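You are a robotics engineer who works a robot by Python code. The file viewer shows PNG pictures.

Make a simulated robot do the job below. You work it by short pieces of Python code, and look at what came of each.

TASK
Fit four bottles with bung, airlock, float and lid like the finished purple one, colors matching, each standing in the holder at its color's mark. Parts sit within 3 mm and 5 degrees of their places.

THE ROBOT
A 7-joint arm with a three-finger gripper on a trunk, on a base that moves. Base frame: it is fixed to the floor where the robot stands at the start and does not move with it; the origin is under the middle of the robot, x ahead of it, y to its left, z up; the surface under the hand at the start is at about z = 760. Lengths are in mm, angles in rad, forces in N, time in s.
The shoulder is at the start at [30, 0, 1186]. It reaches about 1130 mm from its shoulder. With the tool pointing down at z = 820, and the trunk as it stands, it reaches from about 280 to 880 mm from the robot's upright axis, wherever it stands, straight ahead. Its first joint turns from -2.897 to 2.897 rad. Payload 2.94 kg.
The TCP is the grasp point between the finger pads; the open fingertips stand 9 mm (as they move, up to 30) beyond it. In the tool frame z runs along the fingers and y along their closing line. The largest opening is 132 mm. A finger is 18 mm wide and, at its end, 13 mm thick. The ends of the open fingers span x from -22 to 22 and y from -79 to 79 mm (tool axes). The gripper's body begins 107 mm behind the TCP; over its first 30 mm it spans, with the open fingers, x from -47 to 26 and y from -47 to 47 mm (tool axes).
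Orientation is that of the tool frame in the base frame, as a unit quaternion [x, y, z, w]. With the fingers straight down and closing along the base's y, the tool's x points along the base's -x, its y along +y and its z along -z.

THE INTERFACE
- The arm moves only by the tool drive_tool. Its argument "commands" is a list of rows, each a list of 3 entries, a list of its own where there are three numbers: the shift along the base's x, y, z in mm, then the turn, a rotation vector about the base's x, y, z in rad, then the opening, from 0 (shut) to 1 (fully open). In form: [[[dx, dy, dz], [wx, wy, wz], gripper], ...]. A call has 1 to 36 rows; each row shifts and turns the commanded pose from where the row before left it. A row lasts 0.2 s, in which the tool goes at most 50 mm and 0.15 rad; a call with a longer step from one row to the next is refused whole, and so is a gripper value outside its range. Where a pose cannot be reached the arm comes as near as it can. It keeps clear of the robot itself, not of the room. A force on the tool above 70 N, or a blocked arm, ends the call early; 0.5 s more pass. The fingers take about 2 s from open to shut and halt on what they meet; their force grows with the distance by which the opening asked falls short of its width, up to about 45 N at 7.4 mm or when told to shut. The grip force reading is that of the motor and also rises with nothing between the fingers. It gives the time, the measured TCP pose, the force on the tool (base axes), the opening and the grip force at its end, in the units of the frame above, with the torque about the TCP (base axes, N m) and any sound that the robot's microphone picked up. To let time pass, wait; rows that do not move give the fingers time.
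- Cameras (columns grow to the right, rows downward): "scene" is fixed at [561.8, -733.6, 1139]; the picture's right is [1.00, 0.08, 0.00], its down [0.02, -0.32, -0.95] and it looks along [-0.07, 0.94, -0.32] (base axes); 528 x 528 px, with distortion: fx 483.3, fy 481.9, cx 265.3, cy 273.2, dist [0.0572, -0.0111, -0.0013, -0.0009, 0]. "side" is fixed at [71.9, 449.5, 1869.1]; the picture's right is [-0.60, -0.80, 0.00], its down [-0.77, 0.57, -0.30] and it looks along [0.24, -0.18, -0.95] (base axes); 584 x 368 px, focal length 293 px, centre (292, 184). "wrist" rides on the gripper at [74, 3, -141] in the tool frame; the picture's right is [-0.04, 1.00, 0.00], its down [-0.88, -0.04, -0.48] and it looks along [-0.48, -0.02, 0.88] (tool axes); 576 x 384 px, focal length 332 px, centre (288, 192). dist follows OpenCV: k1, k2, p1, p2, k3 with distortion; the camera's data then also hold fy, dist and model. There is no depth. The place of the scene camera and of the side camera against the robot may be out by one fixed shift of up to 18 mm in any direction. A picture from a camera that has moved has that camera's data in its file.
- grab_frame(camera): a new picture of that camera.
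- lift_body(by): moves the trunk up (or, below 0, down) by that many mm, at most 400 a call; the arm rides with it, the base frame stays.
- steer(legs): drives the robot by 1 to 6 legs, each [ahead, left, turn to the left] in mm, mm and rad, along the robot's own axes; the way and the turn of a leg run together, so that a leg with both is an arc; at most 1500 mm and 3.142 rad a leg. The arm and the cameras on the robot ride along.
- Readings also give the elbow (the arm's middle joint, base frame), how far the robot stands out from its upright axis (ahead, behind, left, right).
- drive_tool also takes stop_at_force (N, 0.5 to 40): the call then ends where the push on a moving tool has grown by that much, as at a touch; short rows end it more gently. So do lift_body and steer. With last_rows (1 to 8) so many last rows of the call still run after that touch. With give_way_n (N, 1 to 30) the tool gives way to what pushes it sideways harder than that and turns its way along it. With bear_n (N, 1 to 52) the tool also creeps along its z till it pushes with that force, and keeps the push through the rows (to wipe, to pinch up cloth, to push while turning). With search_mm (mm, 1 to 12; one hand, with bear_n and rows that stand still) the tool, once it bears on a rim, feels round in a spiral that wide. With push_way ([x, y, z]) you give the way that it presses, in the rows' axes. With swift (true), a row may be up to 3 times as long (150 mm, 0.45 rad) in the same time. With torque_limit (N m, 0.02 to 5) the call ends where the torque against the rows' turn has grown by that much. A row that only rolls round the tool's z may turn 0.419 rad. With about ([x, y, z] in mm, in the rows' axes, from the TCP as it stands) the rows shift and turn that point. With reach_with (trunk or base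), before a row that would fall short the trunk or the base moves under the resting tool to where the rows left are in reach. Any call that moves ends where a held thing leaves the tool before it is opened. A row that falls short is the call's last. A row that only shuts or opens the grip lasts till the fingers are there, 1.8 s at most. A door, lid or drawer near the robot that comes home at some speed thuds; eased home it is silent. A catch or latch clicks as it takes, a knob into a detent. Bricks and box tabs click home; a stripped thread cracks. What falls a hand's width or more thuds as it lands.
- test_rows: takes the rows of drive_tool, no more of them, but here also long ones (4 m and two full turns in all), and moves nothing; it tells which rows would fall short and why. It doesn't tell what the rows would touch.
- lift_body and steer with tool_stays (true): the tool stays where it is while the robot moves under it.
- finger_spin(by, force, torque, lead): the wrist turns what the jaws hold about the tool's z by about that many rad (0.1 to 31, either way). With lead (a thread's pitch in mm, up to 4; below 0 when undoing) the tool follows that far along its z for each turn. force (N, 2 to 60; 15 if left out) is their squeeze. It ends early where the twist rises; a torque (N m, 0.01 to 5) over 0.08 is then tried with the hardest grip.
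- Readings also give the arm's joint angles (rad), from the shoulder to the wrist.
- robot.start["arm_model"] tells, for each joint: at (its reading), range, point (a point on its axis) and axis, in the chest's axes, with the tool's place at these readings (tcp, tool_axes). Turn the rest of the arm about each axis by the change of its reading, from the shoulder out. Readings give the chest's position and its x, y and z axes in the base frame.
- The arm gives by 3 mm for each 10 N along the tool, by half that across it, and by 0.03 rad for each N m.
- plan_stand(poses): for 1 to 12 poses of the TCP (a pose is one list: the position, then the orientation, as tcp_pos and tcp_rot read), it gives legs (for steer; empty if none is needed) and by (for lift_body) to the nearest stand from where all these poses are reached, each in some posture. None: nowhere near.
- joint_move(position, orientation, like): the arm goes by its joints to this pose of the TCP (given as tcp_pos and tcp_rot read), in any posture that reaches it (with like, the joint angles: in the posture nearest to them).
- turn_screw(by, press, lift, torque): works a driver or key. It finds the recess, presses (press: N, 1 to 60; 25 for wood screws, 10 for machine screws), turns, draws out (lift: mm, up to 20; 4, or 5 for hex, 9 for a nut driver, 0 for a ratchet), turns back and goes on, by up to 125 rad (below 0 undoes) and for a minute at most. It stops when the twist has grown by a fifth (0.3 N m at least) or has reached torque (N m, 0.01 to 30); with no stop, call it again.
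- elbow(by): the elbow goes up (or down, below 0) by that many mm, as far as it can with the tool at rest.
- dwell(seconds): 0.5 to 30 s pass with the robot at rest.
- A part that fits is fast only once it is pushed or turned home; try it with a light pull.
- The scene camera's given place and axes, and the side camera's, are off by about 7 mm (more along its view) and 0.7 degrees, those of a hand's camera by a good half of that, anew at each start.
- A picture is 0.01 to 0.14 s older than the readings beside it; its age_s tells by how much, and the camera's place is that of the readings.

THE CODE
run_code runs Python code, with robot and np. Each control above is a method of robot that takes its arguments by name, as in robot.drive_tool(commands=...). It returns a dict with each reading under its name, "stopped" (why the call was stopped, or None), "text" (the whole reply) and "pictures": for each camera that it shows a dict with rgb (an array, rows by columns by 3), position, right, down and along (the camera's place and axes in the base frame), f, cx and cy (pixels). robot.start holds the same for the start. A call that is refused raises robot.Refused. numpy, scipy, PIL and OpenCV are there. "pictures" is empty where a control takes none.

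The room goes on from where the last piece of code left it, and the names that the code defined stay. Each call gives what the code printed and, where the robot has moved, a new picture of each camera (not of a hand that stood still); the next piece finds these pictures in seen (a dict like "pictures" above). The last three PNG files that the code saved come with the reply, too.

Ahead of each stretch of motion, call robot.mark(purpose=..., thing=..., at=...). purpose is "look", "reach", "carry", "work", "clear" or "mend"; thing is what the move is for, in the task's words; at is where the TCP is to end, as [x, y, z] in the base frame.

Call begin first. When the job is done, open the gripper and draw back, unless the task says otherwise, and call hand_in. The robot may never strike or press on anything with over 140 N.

Request:
begin()

```text
The code runs in /workdir/runs/start0.
t: 0.0
tcp_pos: [453.7, -206.3, 1068.2]
tcp_rot: [0.0, 1.0, 0.0, -0.001]
ft_force: [0.0, -0.1, 0.0]
wrist_torque: [0.01, 0.02, -0.04]
opening: 132.0
gripper_force: 0.0
joint angles: [0.454, 0.005, 0.457, 1.864, 0.002, 0.813, -0.454]
elbow: [153.6, -61.9, 1592.5]
trunk travel left (down, up): [-250.0, 290.0]
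robot x, y, heading: [2.0, 1.0, -0.002]
stands out: [519.0, 270.0, 284.0, 294.0]
chest position: [4.0, 0.1, 1185.4]
chest axes: [[1.0, 0.0, -0.0033], [0.0, 1.0, 0.0004], [0.0033, -0.0004, 1.0]]
at 0 s; pictures: scene, wrist, side
```

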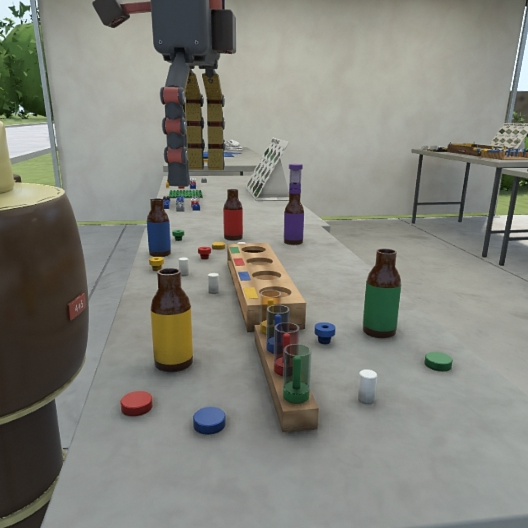

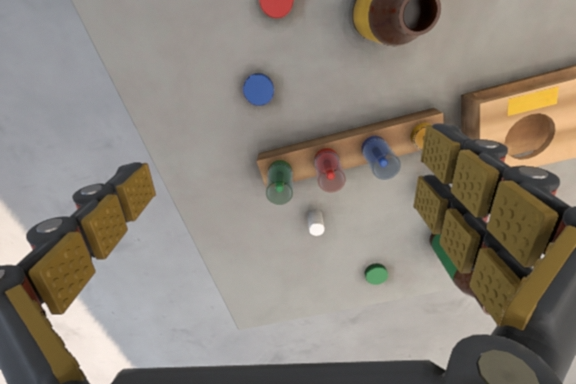

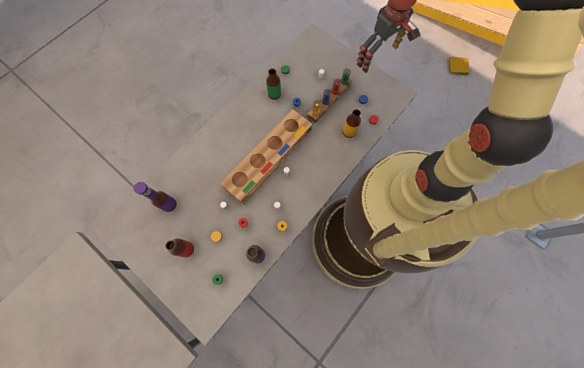

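```python
from PIL import Image
import cv2, json
st=robot.start
print(st.keys())
for k,v in st['pictures'].items():
    print(k,{a:(b if a!='rgb' else b.shape) for a,b in v.items()})
print(st['arm_model'])
def save(name,rgb,box=None,s=2):
    im=Image.fromarray(np.asarray(rgb).astype(np.uint8))
    if box: im=im.crop(box)
    im=im.resize((int(im.width*s),int(im.height*s)),Image.LANCZOS)
    im.save(name)
P0=st['pictures']
save('a.png',P0['scene']['rgb'],(100,140,480,460),3)
save('b.png',P0['side']['rgb'],(110,40,410,310),4)
save('c.png',P0['wrist']['rgb'],None,2)
```

```text
dict_keys(['stopped', 'text', 't', 'tcp_pos', 'tcp_rot', 'ft_force', 'wrist_torque', 'opening', 'gripper_force', 'joint angles', 'elbow', 'trunk travel left (down, up)', 'robot x, y, heading', 'stands out', 'chest position', 'chest axes', 'pictures', 'arm_model'])
scene {'position': array([ 561.8, -733.6, 1139. ]), 'right': array([0.9972, 0.0751, 0.    ]), 'down': array([ 0.024 , -0.3189, -0.9475]), 'along': array([-0.0712,  0.9448, -0.3198]), 'f': 483.3, 'cx': 265.3, 'cy': 273.2, 'fy': 481.9, 'dist': array([ 0.0572, -0.0111, -0.0013, -0.0009,  0.    ]), 'model': 'radial', 'age_s': 0.019, 'rgb': (528, 528, 3)}
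wrist {'position': array([ 380.1, -200.8, 1209. ]), 'right': array([4.170e-02, 9.992e-01, 3.000e-04]), 'down': array([ 0.8795, -0.0369,  0.4746]), 'along': array([ 0.4742, -0.0195, -0.8802]), 'f': 331.5, 'cx': 288.0, 'cy': 192.0, 'age_s': 0.025, 'rgb': (384, 576, 3)}
side {'position': array([  71.9,  449.5, 1869.1]), 'right': array([-0.5969, -0.8023,  0.    ]), 'down': array([-0.7654,  0.5695, -0.2996]), 'along': array([ 0.2404, -0.1788, -0.9541]), 'f': 293.2, 'cx': 292.0, 'cy': 184.0, 'age_s': 0.038, 'rgb': (368, 584, 3)}
{'at': [0.45361, 0.00559, 0.45693, 1.86349, 0.00122, 0.8135, -0.45448], 'range': [[-2.86234, 2.86234], [-1.46608, 2.05949], [-0.45379, 1.65806], [0.03491, 2.56563], [-2.86234, 2.86234], [-2.00713, 2.00713], [-3.00197, 3.00197]], 'point': [[26.7, 0.4, -176.8], [26.1, 0.5, 1.2], [26.4, 0.0, 224.8], [148.9, -59.9, 406.8], [261.2, -114.6, 346.9], [445.6, -204.2, 155.1], [446.0, -204.3, 85.1]], 'axis': [[0.0033, -0.0004, -1.0], [0.4382, 0.8989, 0.0011], [0.4382, 0.8989, 0.0011], [0.4382, 0.8989, 0.0011], [0.6568, -0.3193, -0.6831], [0.4389, 0.8985, 0.002], [0.0056, -0.0005, -1.0]], 'slides': [False, False, False, False, False, False, False], 'tcp': [447.1, -204.4, -112.9], 'tool_axes': [[-1.0, -0.0001, -0.0056], [-0.0001, 1.0, -0.0005], [0.0056, -0.0005, -1.0]]}
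at 0 s; pictures: a.png, b.png, c.png
```

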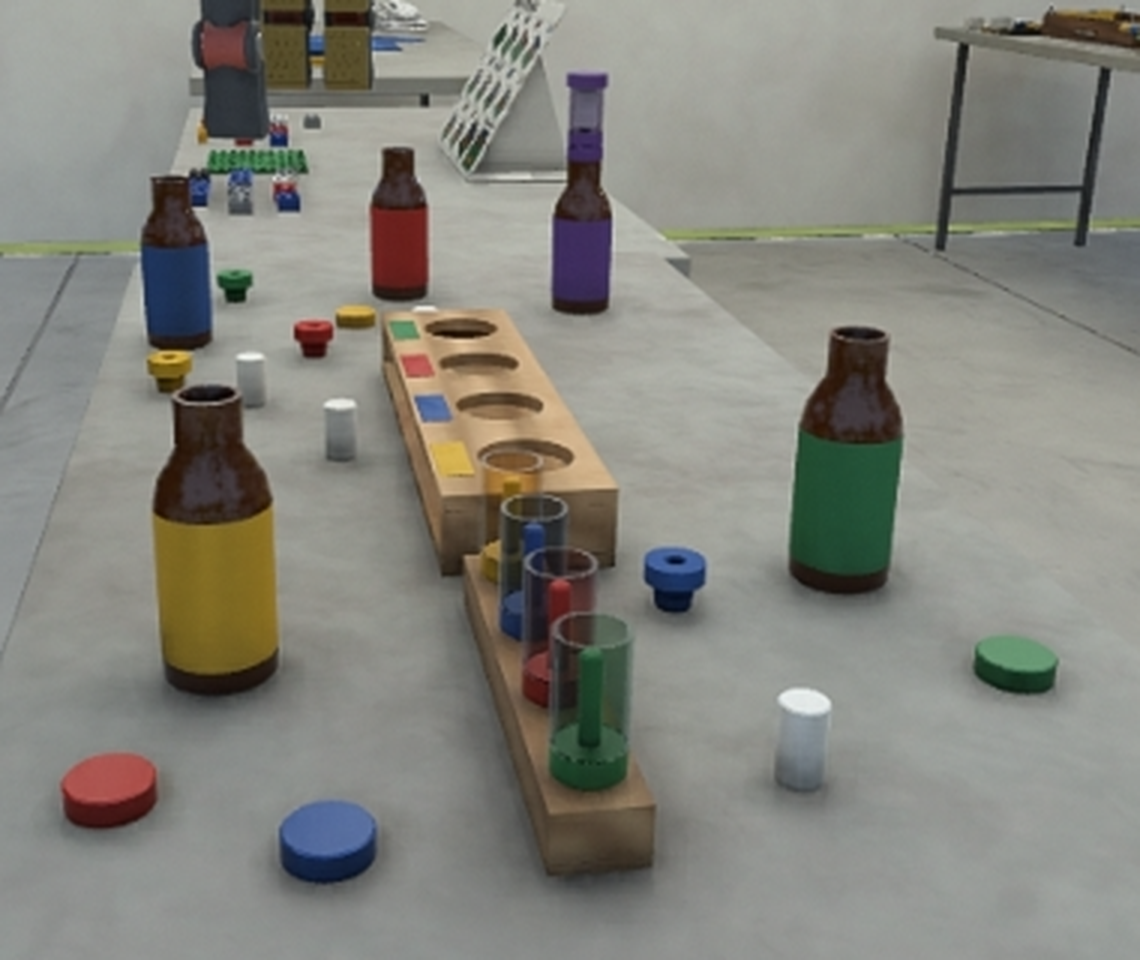

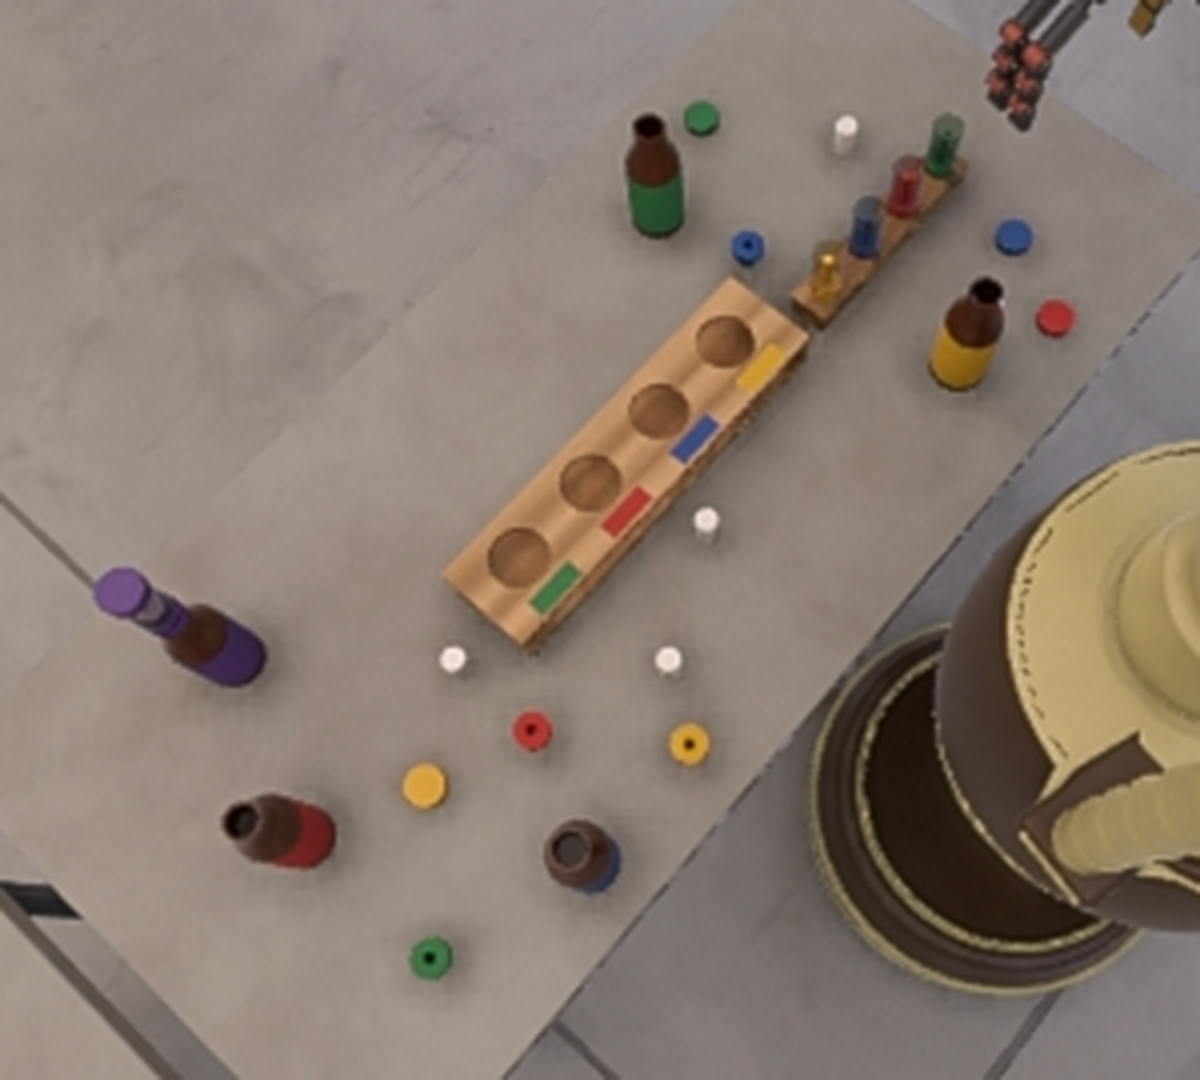

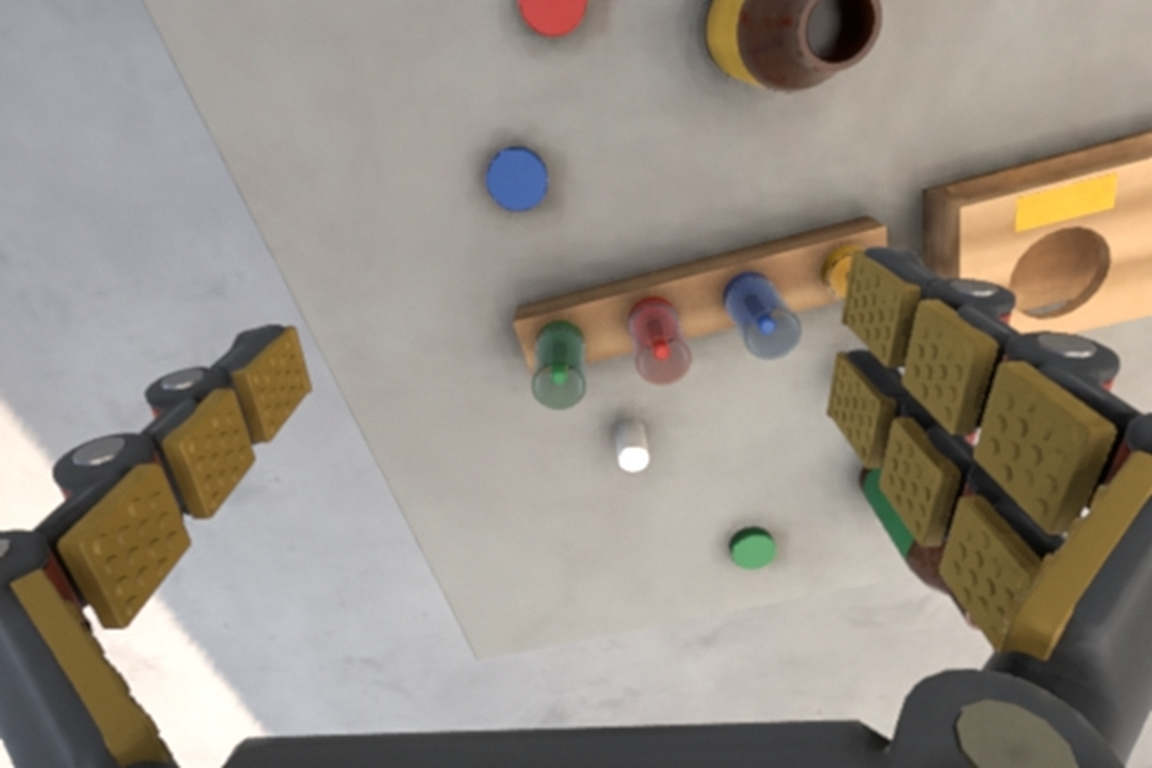

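```python
def frames(cam,n=6):
    L=[robot.grab_frame(camera=cam)['pictures'][cam] for _ in range(n)]
    p=dict(L[-1]); p['rgb']=np.mean([l['rgb'].astype(float) for l in L],0)
    return p
S0=frames('scene',8); D0=frames('side',8); W0=frames('wrist',8)
print(np.abs(S0['rgb']-P0['scene']['rgb']).mean())
def zoom(name,p,box,s=8,grid=10):
    rgb=p['rgb'] if isinstance(p,dict) else p
    im=Image.fromarray(np.clip(rgb,0,255).astype(np.uint8)).crop(box)
    im=im.resize((int(im.width*s),int(im.height*s)),Image.BICUBIC)
    a=np.array(im)
    if grid:
        for u in range((box[0]//grid+1)*grid,box[2],grid):
            x=int((u-box[0]+0.5)*s); cv2.line(a,(x,0),(x,8),(255,255,0),1); cv2.putText(a,str(u),(x-12,20),0,0.4,(255,255,0),1)
        for v in range((box[1]//grid+1)*grid,box[3],grid):
            y=int((v-box[1]+0.5)*s); cv2.line(a,(0,y),(8,y),(255,255,0),1); cv2.putText(a,str(v),(10,y+4),0,0.4,(255,255,0),1)
    Image.fromarray(a).save(name); return a
zoom('a.png',S0,(210,155,320,255),10)
zoom('b.png',S0,(245,275,395,440),7)
zoom('c.png',W0,(230,100,440,250),6)
```

```text
0.6468614590507347
at 0 s; pictures: a.png, b.png, c.png
```

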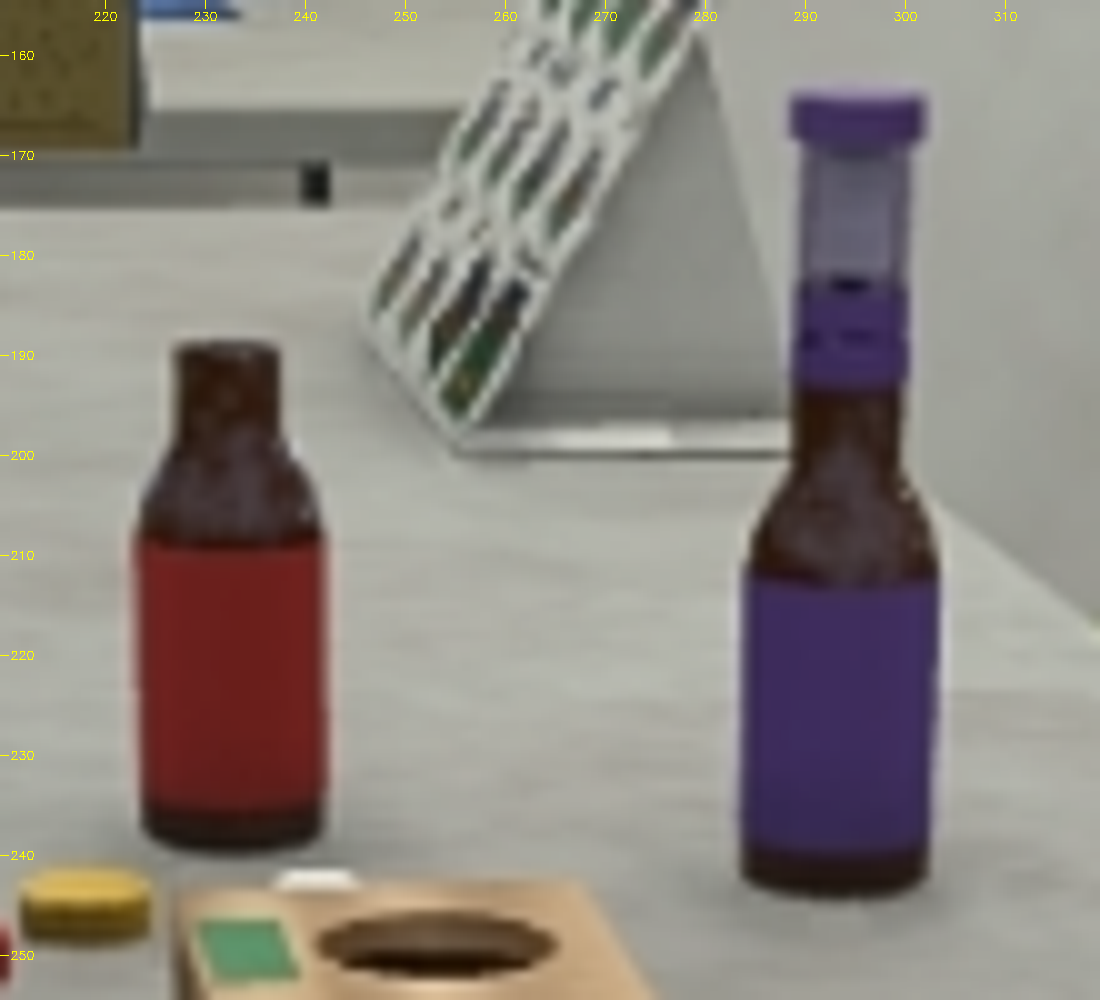

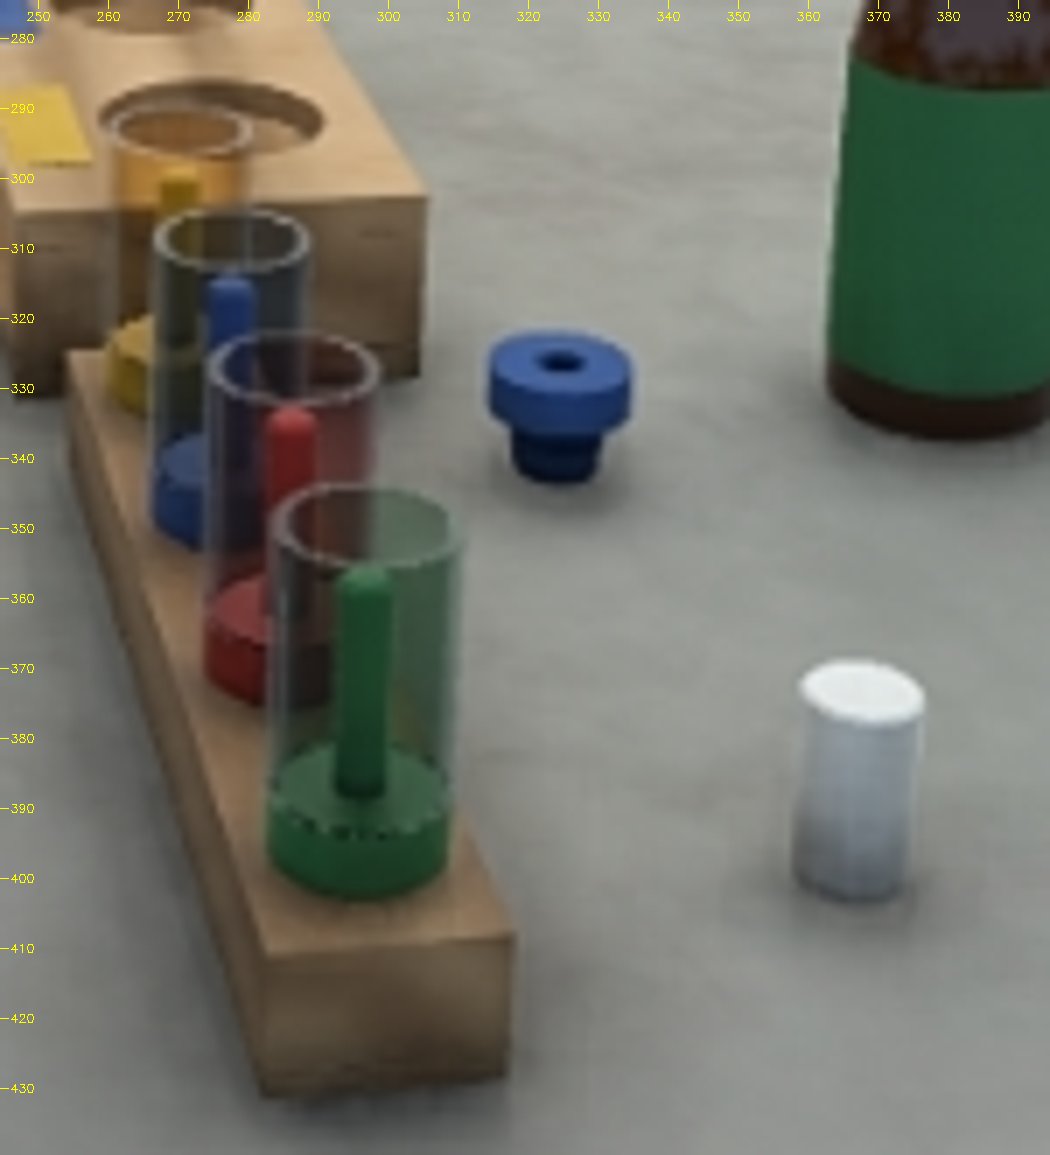

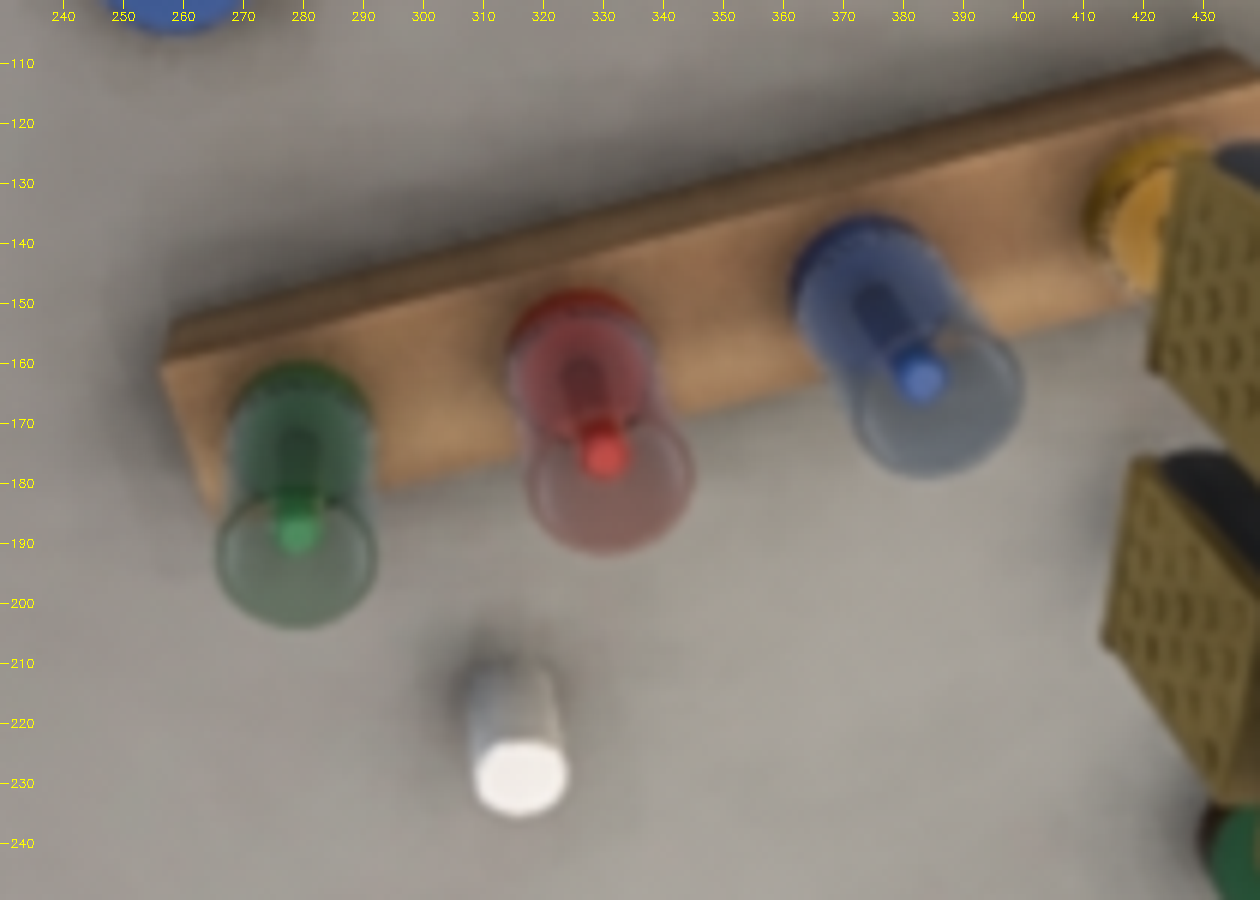

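```python
zoom('a.png',S0,(135,185,285,335),8)
zoom('b.png',S0,(110,255,250,445),6)
zoom('c.png',S0,(340,240,470,410),7)
```

```text
at 0 s; pictures: a.png, b.png, c.png
```

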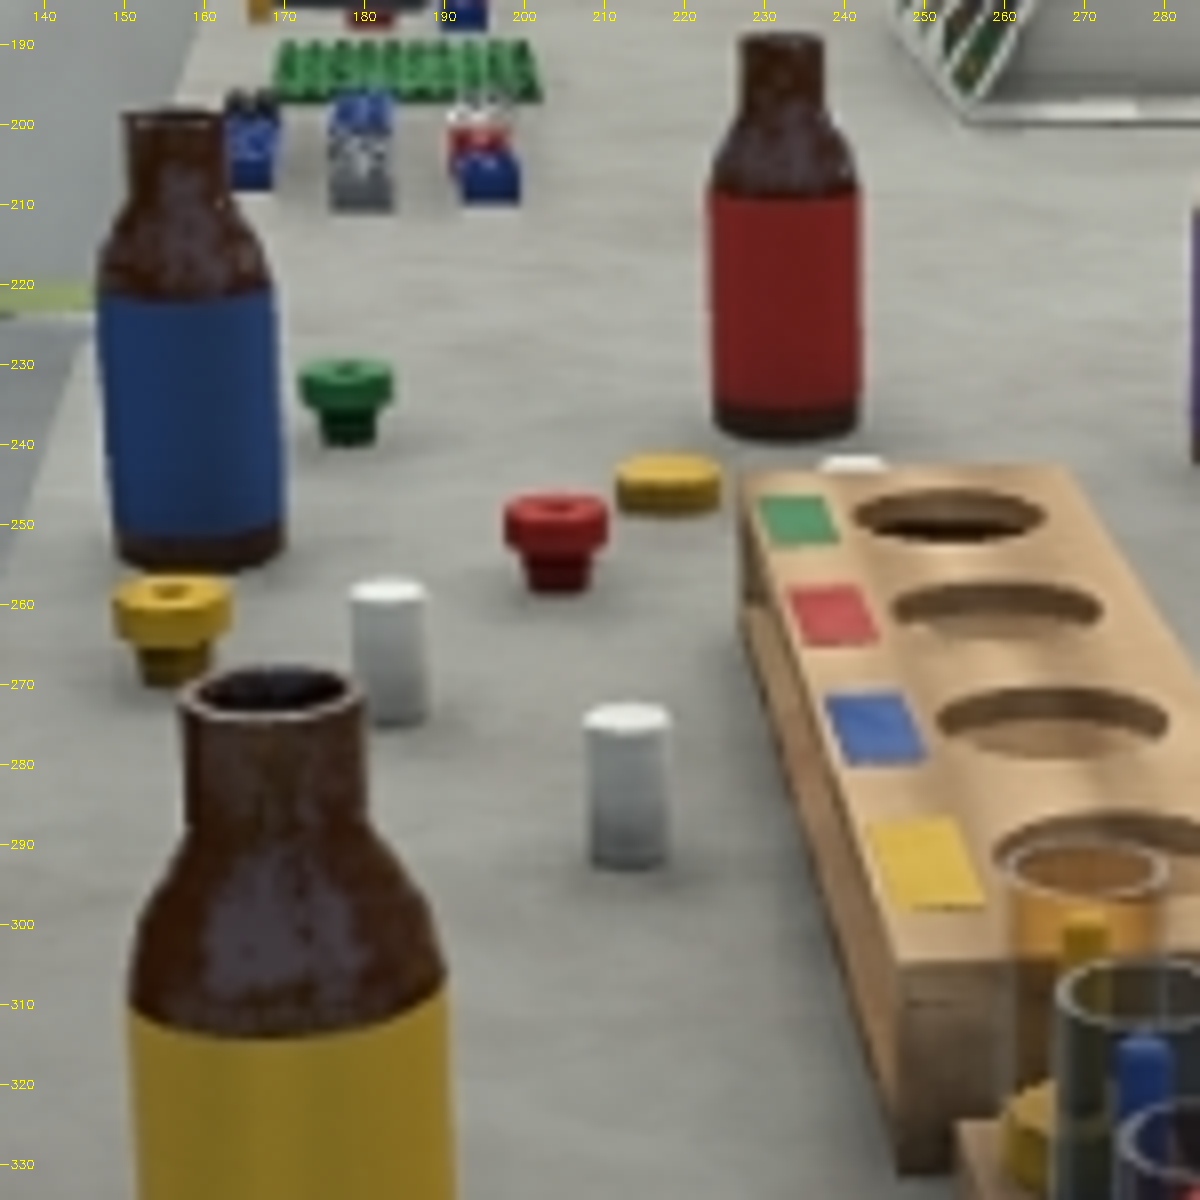

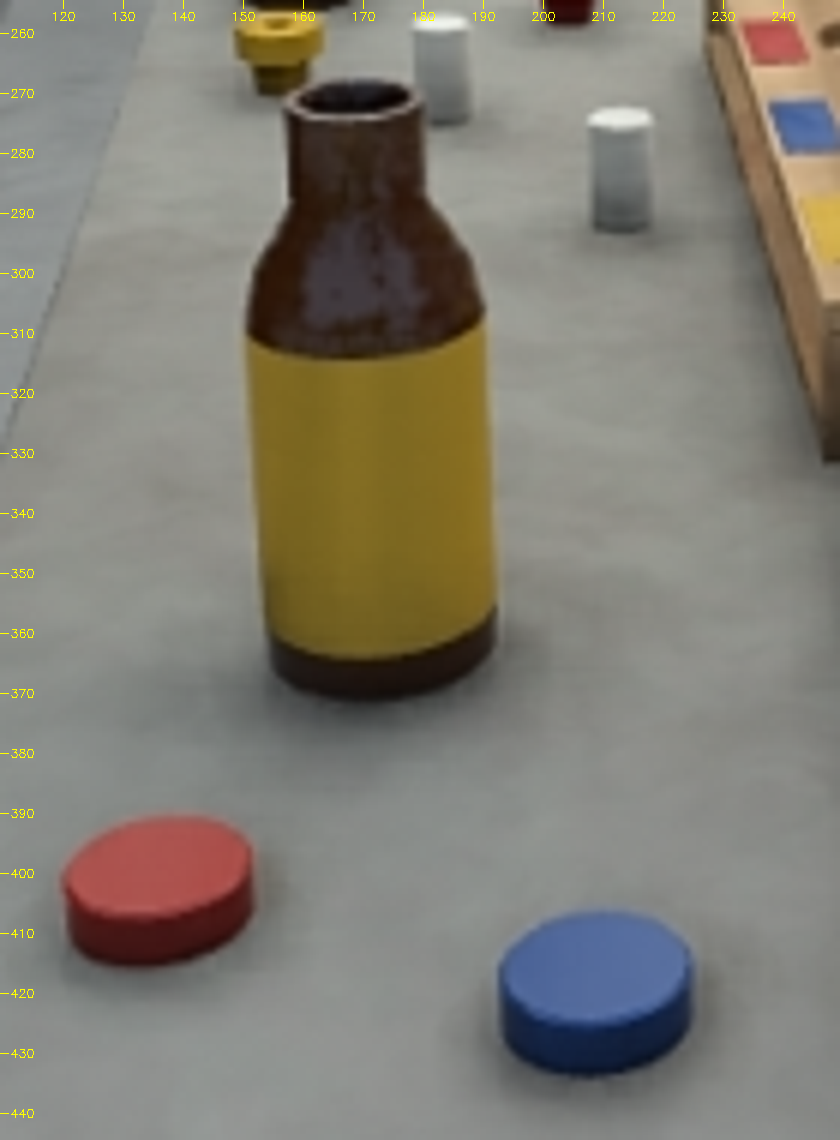

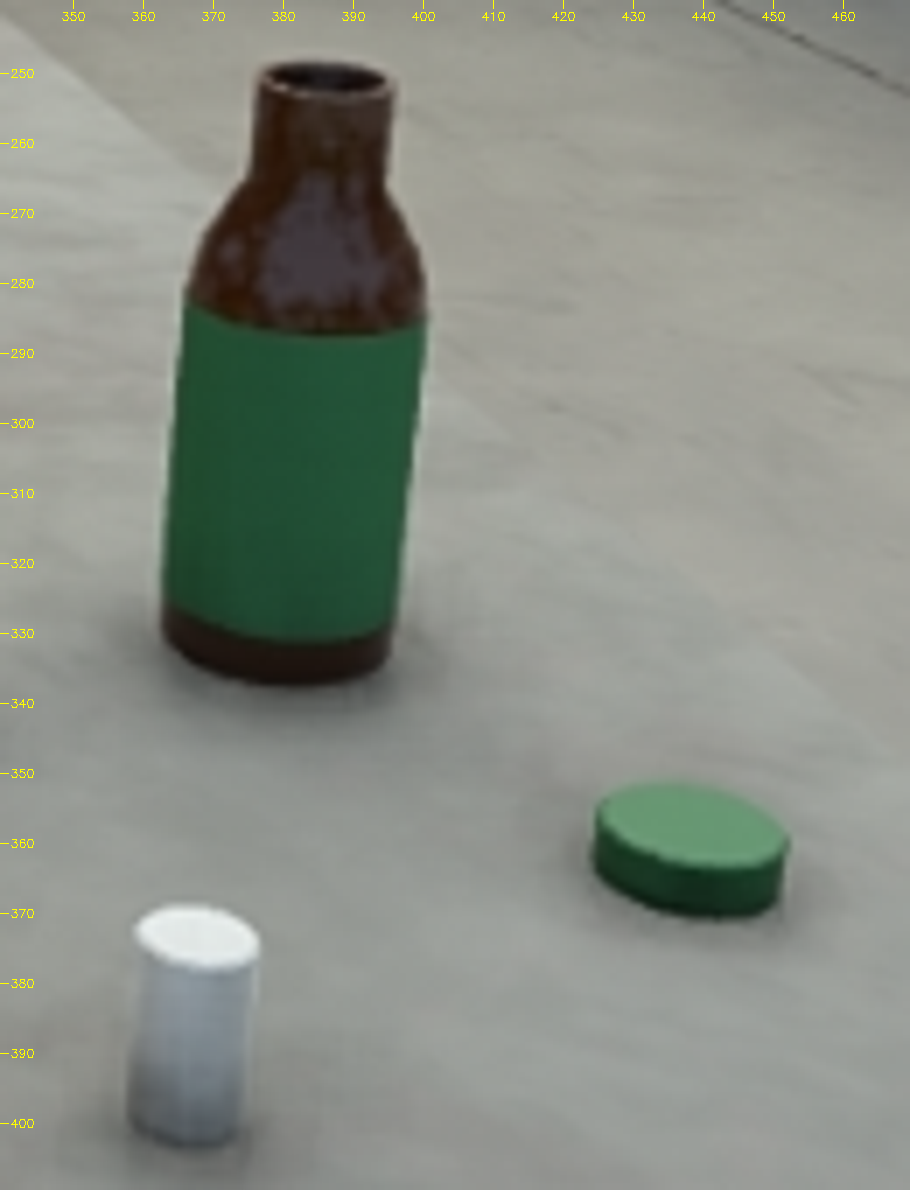

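```python
zoom('a.png',D0,(255,55,395,165),9)
zoom('b.png',D0,(195,130,315,250),9)
zoom('c.png',D0,(125,170,295,300),7)
```

```text
at 0 s; pictures: a.png, b.png, c.png
```

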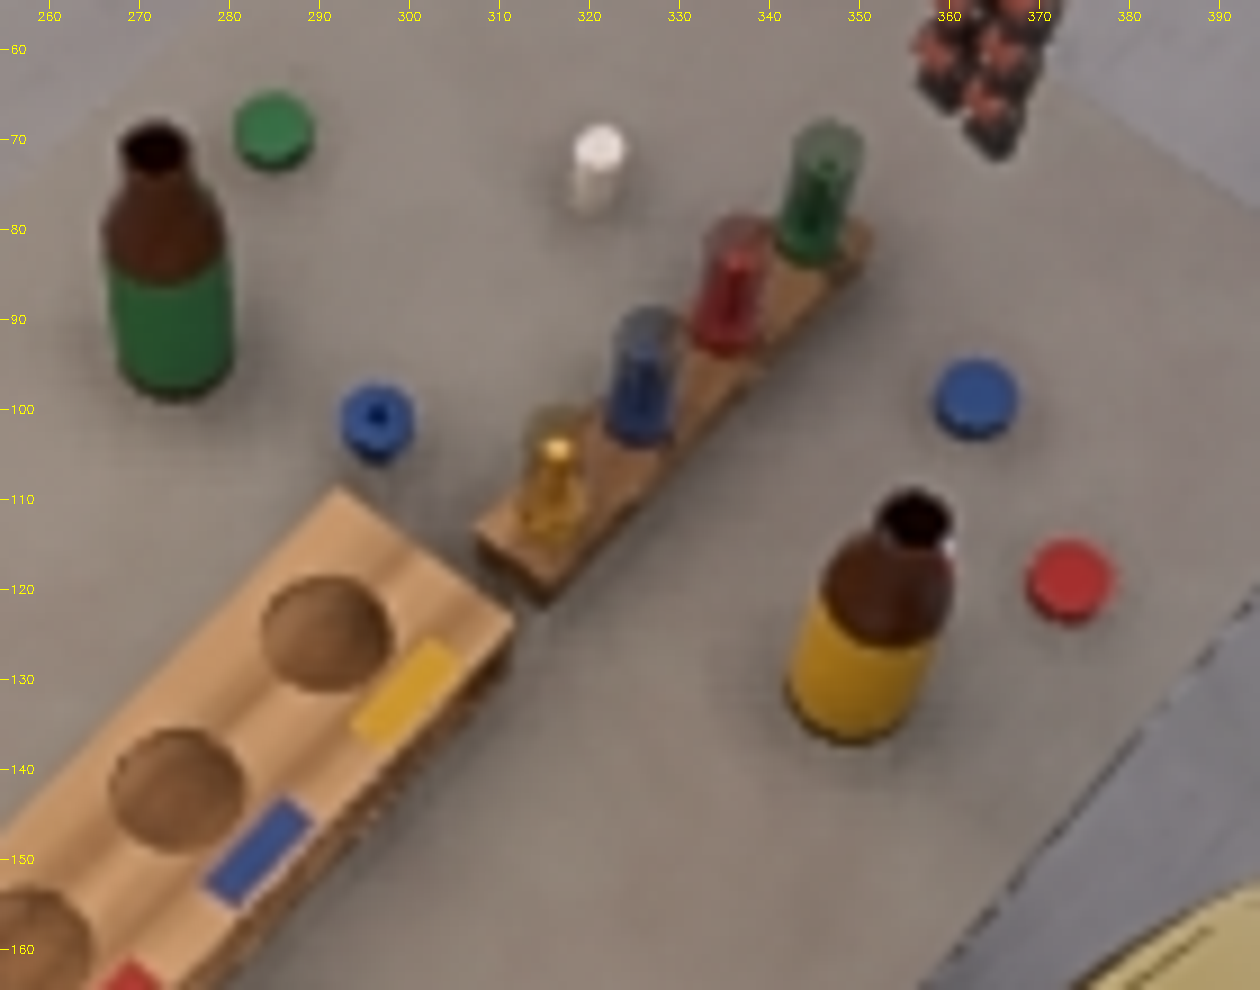

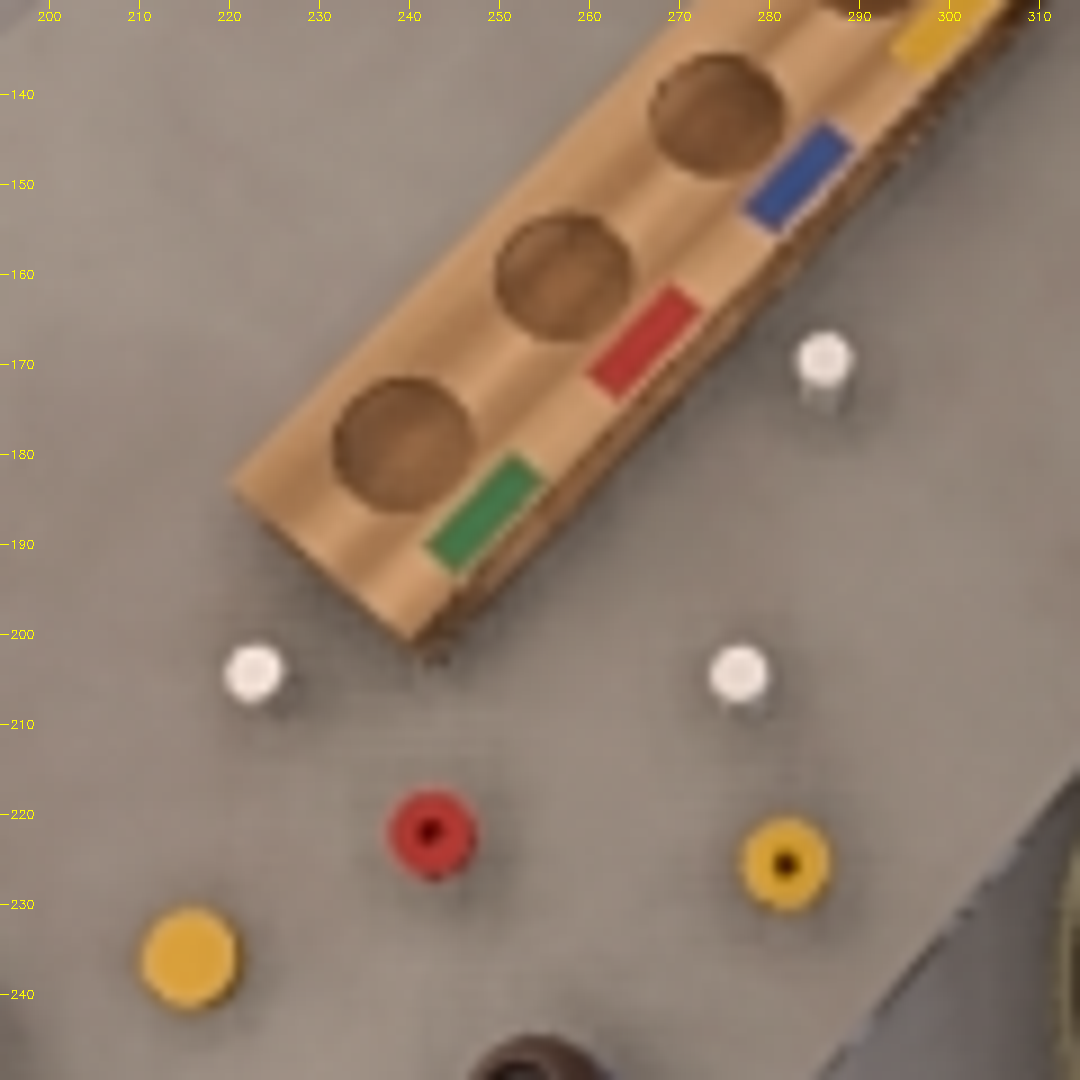

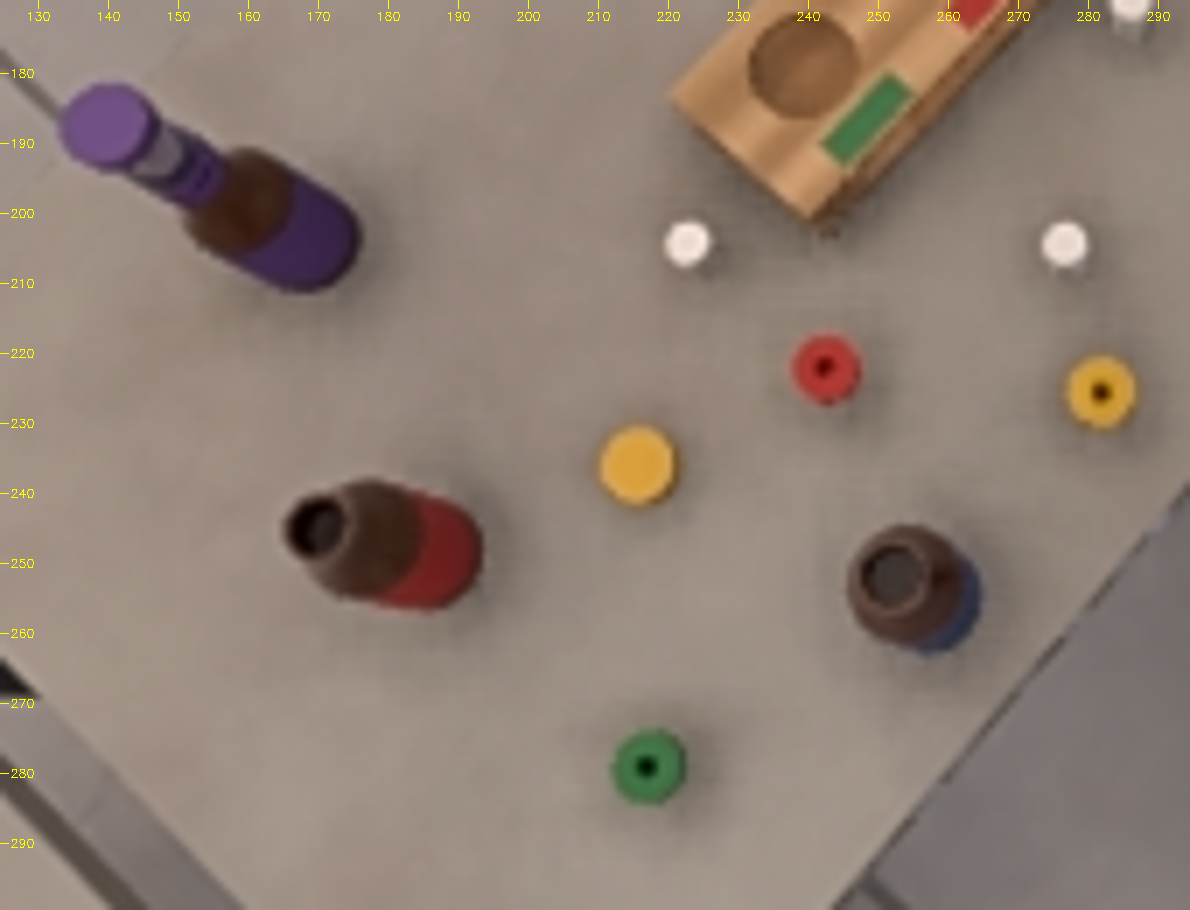

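```python
from scipy.spatial.transform import Rotation as Rot
from scipy.optimize import least_squares
def camR(p):
    M=np.array([p['right'],p['down'],p['along']],float).T
    U,_,Vt=np.linalg.svd(M); return U@Vt
def mkcam(p,corr=None):
    R=camR(p); t=np.array(p['position'],float)
    if corr is not None:
        t=t+R@corr[:3]; R=R@Rot.from_rotvec(corr[3:6]).as_matrix()
    return dict(R=R,t=t,f=p['f'],fy=p.get('fy',p['f']),cx=p['cx'],cy=p['cy'],dist=p.get('dist'))
def proj(c,X):
    X=np.atleast_2d(X); q=(X-c['t'])@c['R']; x=q[:,0]/q[:,2]; y=q[:,1]/q[:,2]
    if c['dist'] is not None:
        k1,k2,p1,p2,k3=c['dist']; r2=x*x+y*y; f=1+k1*r2+k2*r2*r2+k3*r2**3
        x,y=x*f+2*p1*x*y+p2*(r2+2*x*x), y*f+p1*(r2+2*y*y)+2*p2*x*y
    return np.stack([c['f']*x+c['cx'],c['fy']*y+c['cy']],1)
def ray(c,uv):
    uv=np.atleast_2d(uv).astype(float); x=(uv[:,0]-c['cx'])/c['f']; y=(uv[:,1]-c['cy'])/c['fy']
    if c['dist'] is not None:
        k1,k2,p1,p2,k3=c['dist']; x0,y0=x.copy(),y.copy()
        for _ in range(8):
            r2=x*x+y*y; f=1+k1*r2+k2*r2*r2
            x,y=(x0-2*p1*x*y-p2*(r2+2*x*x))/f,(y0-p1*(r2+2*y*y)-2*p2*x*y)/f
    d=np.stack([x,y,np.ones_like(x)],1)@c['R'].T
    return d/np.linalg.norm(d,axis=1)[:,None]
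def onz(c,uv,z):
    d=ray(c,uv); return c['t']+d*((z-c['t'][2])/d[:,2])[:,None]
oS=dict(botB=(156.9,199.4),botR=(232.75,189.6),botY=(169,271.5),botG=(386.7,251.3),
 bunG=(178.4,231.25),bunR=(204.5,248.25),bunY=(156.6,258.75),bunB=(325.1,326.7),
 lidY=(218.5,243.5),lidR=(136.3,399.3),lidB=(209.3,416),lidG=(438.9,357.7),
 floA=(241.6,242.9),floB=(183.5,258.9),floC=(213.4,274.6),floD=(368.3,373.7),
 holG=(253.75,249.5),holR=(259.6,261.25),holB=(266.5,275.25),holY=(275.4,292),
 holmG=(234.75,250.1),holmR=(239.25,261.9),holmB=(244.5,276),holmY=(250.75,292.9),
 holc1=(247.25,305),holc2=(306,303),holc3=(227.25,243.75),holc4=(268.4,243),
 airG=(297.6,349.9),airR=(287,327.6),airB=(278.1,309.1),airY=(270.7,293.7),purP=(295.9,164.6))
oD=dict(botG=(272.3,71.7),lidG=(285.4,69.1),floD=(321.7,71.4),bunB=(296.9,101.2),lidB=(363.6,98.9),lidR=(374,119.1),botY=(356.6,112.8),
 holY=(291.2,125.3),holB=(274.7,142.8),holmY=(300,132),holmB=(283.7,149.6),holc2=(292.6,108.9),holc1=(312.2,124.1),
 airG=(347,71.7),airR=(337,82.1),airB=(327,92.4),airY=(317,103.1),holR=(257.6,160.8),holG=(239.8,179.4),holmR=(266.6,168.1),holmG=(248.8,187),
 holc4=(220.4,183.9),holc3=(240.7,201.3),floC=(286.7,169.8),floB=(277.1,204.8),floA=(223.2,204.8),bunR=(242.9,222.3),bunY=(282.3,226),lidY=(216,236.4),
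 purP=(140.1,188.1),botR=(170.3,245.3),botB=(252.6,252.4),bunG=(217.4,279.4))
oW=dict(lidB=(258.5,90),lidG=(376.5,274.8),floD=(316.8,229.7),airG=(279.5,193.7),airR=(331.8,180.7),airB=(386.2,167),holY=(530,136),holmY=(533,101),holc1=(480,103.5),botY=(421,12))
names=list(oS); types=sorted({n[:3] for n in names})
z0=dict(bot=890,bun=785,lid=772,flo=795,hol=800,air=840,pur=960)
def unpack(v):
    cs=v[:18].reshape(3,6); zs=dict(zip(types,v[18:18+len(types)])); xy=v[18+len(types):].reshape(-1,2)
    return cs,zs,{n:np.r_[xy[i],zs[n[:3]]] for i,n in enumerate(names)}
def res(v):
    cs,zs,X=unpack(v); r=[]
    for p,o,c,sg in((S0,oS,cs[0],.4),(D0,oD,cs[1],.3),(W0,oW,cs[2],.5)):
        cam=mkcam(p,c); r.append(((proj(cam,[X[n] for n in o])-np.array(list(o.values())))/sg).ravel())
    r+= [cs[0][:3]/12,cs[1][:3]/12,cs[2][:3]/2.5,cs[0][3:]/.01,cs[1][3:]/.01,cs[2][3:]/.005]
    return np.concatenate(r)
v0=np.r_[np.zeros(18),[z0[t] for t in types],np.ravel([onz(mkcam(D0),oD[n],z0[n[:3]])[0][:2] for n in names])]
sol=least_squares(res,v0,x_scale='jac'); cs,zs,X=unpack(sol.x)
np.set_printoptions(precision=2,suppress=True,linewidth=160)
print(sol.cost,cs[:,:3],np.degrees(cs[:,3:]),zs)
for n in names: print(n,X[n])
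```

```text
16.175235289604213 [[ 6.97 11.56 -9.03]
 [13.22  2.99  6.71]
 [ 0.95  0.31 -0.59]] [[ 0.29  0.39 -0.42]
 [ 0.22 -0.09 -0.08]
 [-0.37  0.18  0.18]] {'air': np.float64(858.3361496293905), 'bot': np.float64(912.1448876647162), 'bun': np.float64(790.6130001876215), 'flo': np.float64(802.2155756553908), 'hol': np.float64(814.1780104137271), 'lid': np.float64(774.8165495189871), 'pur': np.float64(990.9983042389811)}
botB [198.98 495.85 912.14]
botR [372.58 694.   912.14]
botY [385.85 -93.6  912.14]
botG [718.85  49.59 912.14]
bunG [212.39 652.59 790.61]
bunR [326.13 470.58 790.61]
bunY [229.19 362.27 790.61]
bunB [620.05   2.63 790.61]
lidY [345.25 579.72 774.82]
lidR [ 367.08 -210.76  774.82]
lidB [ 467.69 -239.54  774.82]
lidG [790.26 -61.36 774.82]
floA [421.57 492.72 802.22]
floB [302.76 332.   802.22]
floC [392.97 221.88 802.22]
floD [ 668.77 -167.42  802.22]
holG [463.55 388.9  814.18]
holR [485.83 292.17 814.18]
holB [508.22 195.05 814.18]
holY [531.01  98.09 814.18]
holmG [418.33 378.42 814.18]
holmR [440.91 281.72 814.18]
holmB [463.85 184.15 814.18]
holmY [486.57  88.06 814.18]
holc1 [486.66  26.24 814.18]
holc2 [588.01  48.16 814.18]
holc3 [391.27 433.48 814.18]
holc4 [493.74 457.09 814.18]
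airG [ 573.87 -216.99  858.34]
airR [ 559.25 -153.79  858.34]
airB [544.49 -90.91 858.34]
airY [529.8  -28.02 858.34]
purP [557.24 661.94 991.  ]
at 0 s; pictures: none, as the robot has not moved
```

```python
from scipy.ndimage import map_coordinates, gaussian_filter
cS=mkcam(S0,cs[0]); cD=mkcam(D0,cs[1]); cW=mkcam(W0,cs[2])
def onplane(c,uv,P):
    # intersection with the vertical plane through P that faces the camera; gives (lateral, z)
    n=np.r_[(c['t']-P)[:2],0]; n/=np.linalg.norm(n); d=ray(c,uv)
    Q=c['t']+d*(((P-c['t'])@n)/(d@n))[:,None]
    l=np.cross([0,0,1],n); return np.c_[(Q-P)@l,Q[:,2]]
def pp(box,s,pts): return np.array(pts)/s+np.array(box)
print('botY',onplane(cS,pp((110,255),6,[(284,100),(424,97),(289,195),(428,190),(245,335),(487,312),(268,655),(498,630)]),X['botY']))
print('lidB',onplane(cS,pp((110,255),6,[(499,970),(694,963),(502,1020),(692,1012)]),X['lidB']))
print('bunB',onplane(cS,pp((245,275),7,[(488,362),(634,362),(488,405),(632,405),(511,440),(603,440),(515,465),(598,465),(537,362),(585,362)]),X['bunB']))
print('airG',onplane(cS,pp((245,275),7,[(271,524),(464,524),(268,790),(452,790),(267,852),(449,852),(340,585),(392,585),(366,565),(336,785),(386,785)]),X['airG']))
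print('floD',onplane(cS,pp((245,275),7,[(800,688),(925,696),(792,872),(908,880)]),X['floD']))
print('holY',onplane(cS,pp((245,275),7,[(99,120),(326,119)]),X['holY']),onplane(cS,pp((135,185),8,[(936,722),(1169,722)]),X['holB']))
print('holder',onplane(cS,pp((245,275),7,[(427,196),(420,376)]),X['holc2']))
print('pur',onplane(cS,pp((210,155),10,[(791,98),(927,98),(791,138),(927,138),(795,280),(908,280),(795,332),(908,332),(793,385),(906,385),(793,460),(902,460),(740,872),(929,872)]),X['purP']))
```

```text
botY [[-15.95 912.82]
 [ 16.84 911.72]
 [-16.23 888.63]
 [ 16.71 887.78]
 [-28.76 852.95]
 [ 29.65 854.61]
 [-28.47 764.97]
 [ 29.17 766.  ]]
lidB [[-19.42 775.45]
 [ 20.21 773.77]
 [-19.21 763.5 ]
 [ 19.63 762.03]]
bunB [[-17.21 789.23]
 [ 17.42 791.77]
 [-16.75 777.87]
 [ 17.55 780.47]
 [-10.85 768.98]
 [ 11.14 770.69]
 [ -9.6  762.38]
 [ 10.28 763.95]
 [ -5.53 790.08]
 [  5.85 790.92]]
airG [[-16.94 857.56]
 [ 16.33 859.24]
 [-16.39 804.89]
 [ 16.18 806.81]
 [-16.31 792.22]
 [ 16.1  794.2 ]
 [ -4.69 846.35]
 [  4.33 846.82]
 [ -0.29 850.47]
 [ -4.34 806.61]
 [  4.5  807.13]]
floD [[-11.78 800.96]
 [ 11.27 802.74]
 [-10.68 760.77]
 [ 11.11 762.69]]
holY [[-29.99 813.13]
 [ 30.44 814.54]] [[-30.01 813.44]
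 [ 29.9  814.1 ]]
holder [[ -0.23 813.97]
 [ -0.28 764.33]]
pur [[-18.63 990.53]
 [ 19.91 991.06]
 [-18.34 979.39]
 [ 20.3  979.95]
 [-16.18 939.36]
 [ 16.25 939.89]
 [-15.8  924.49]
 [ 16.75 925.05]
 [-15.99 909.21]
 [ 16.68 909.79]
 [-15.43 887.4 ]
 [ 16.24 888.  ]
 [-28.19 763.01]
 [ 28.32 764.41]]
at 0 s; pictures: none, as the robot has not moved
```

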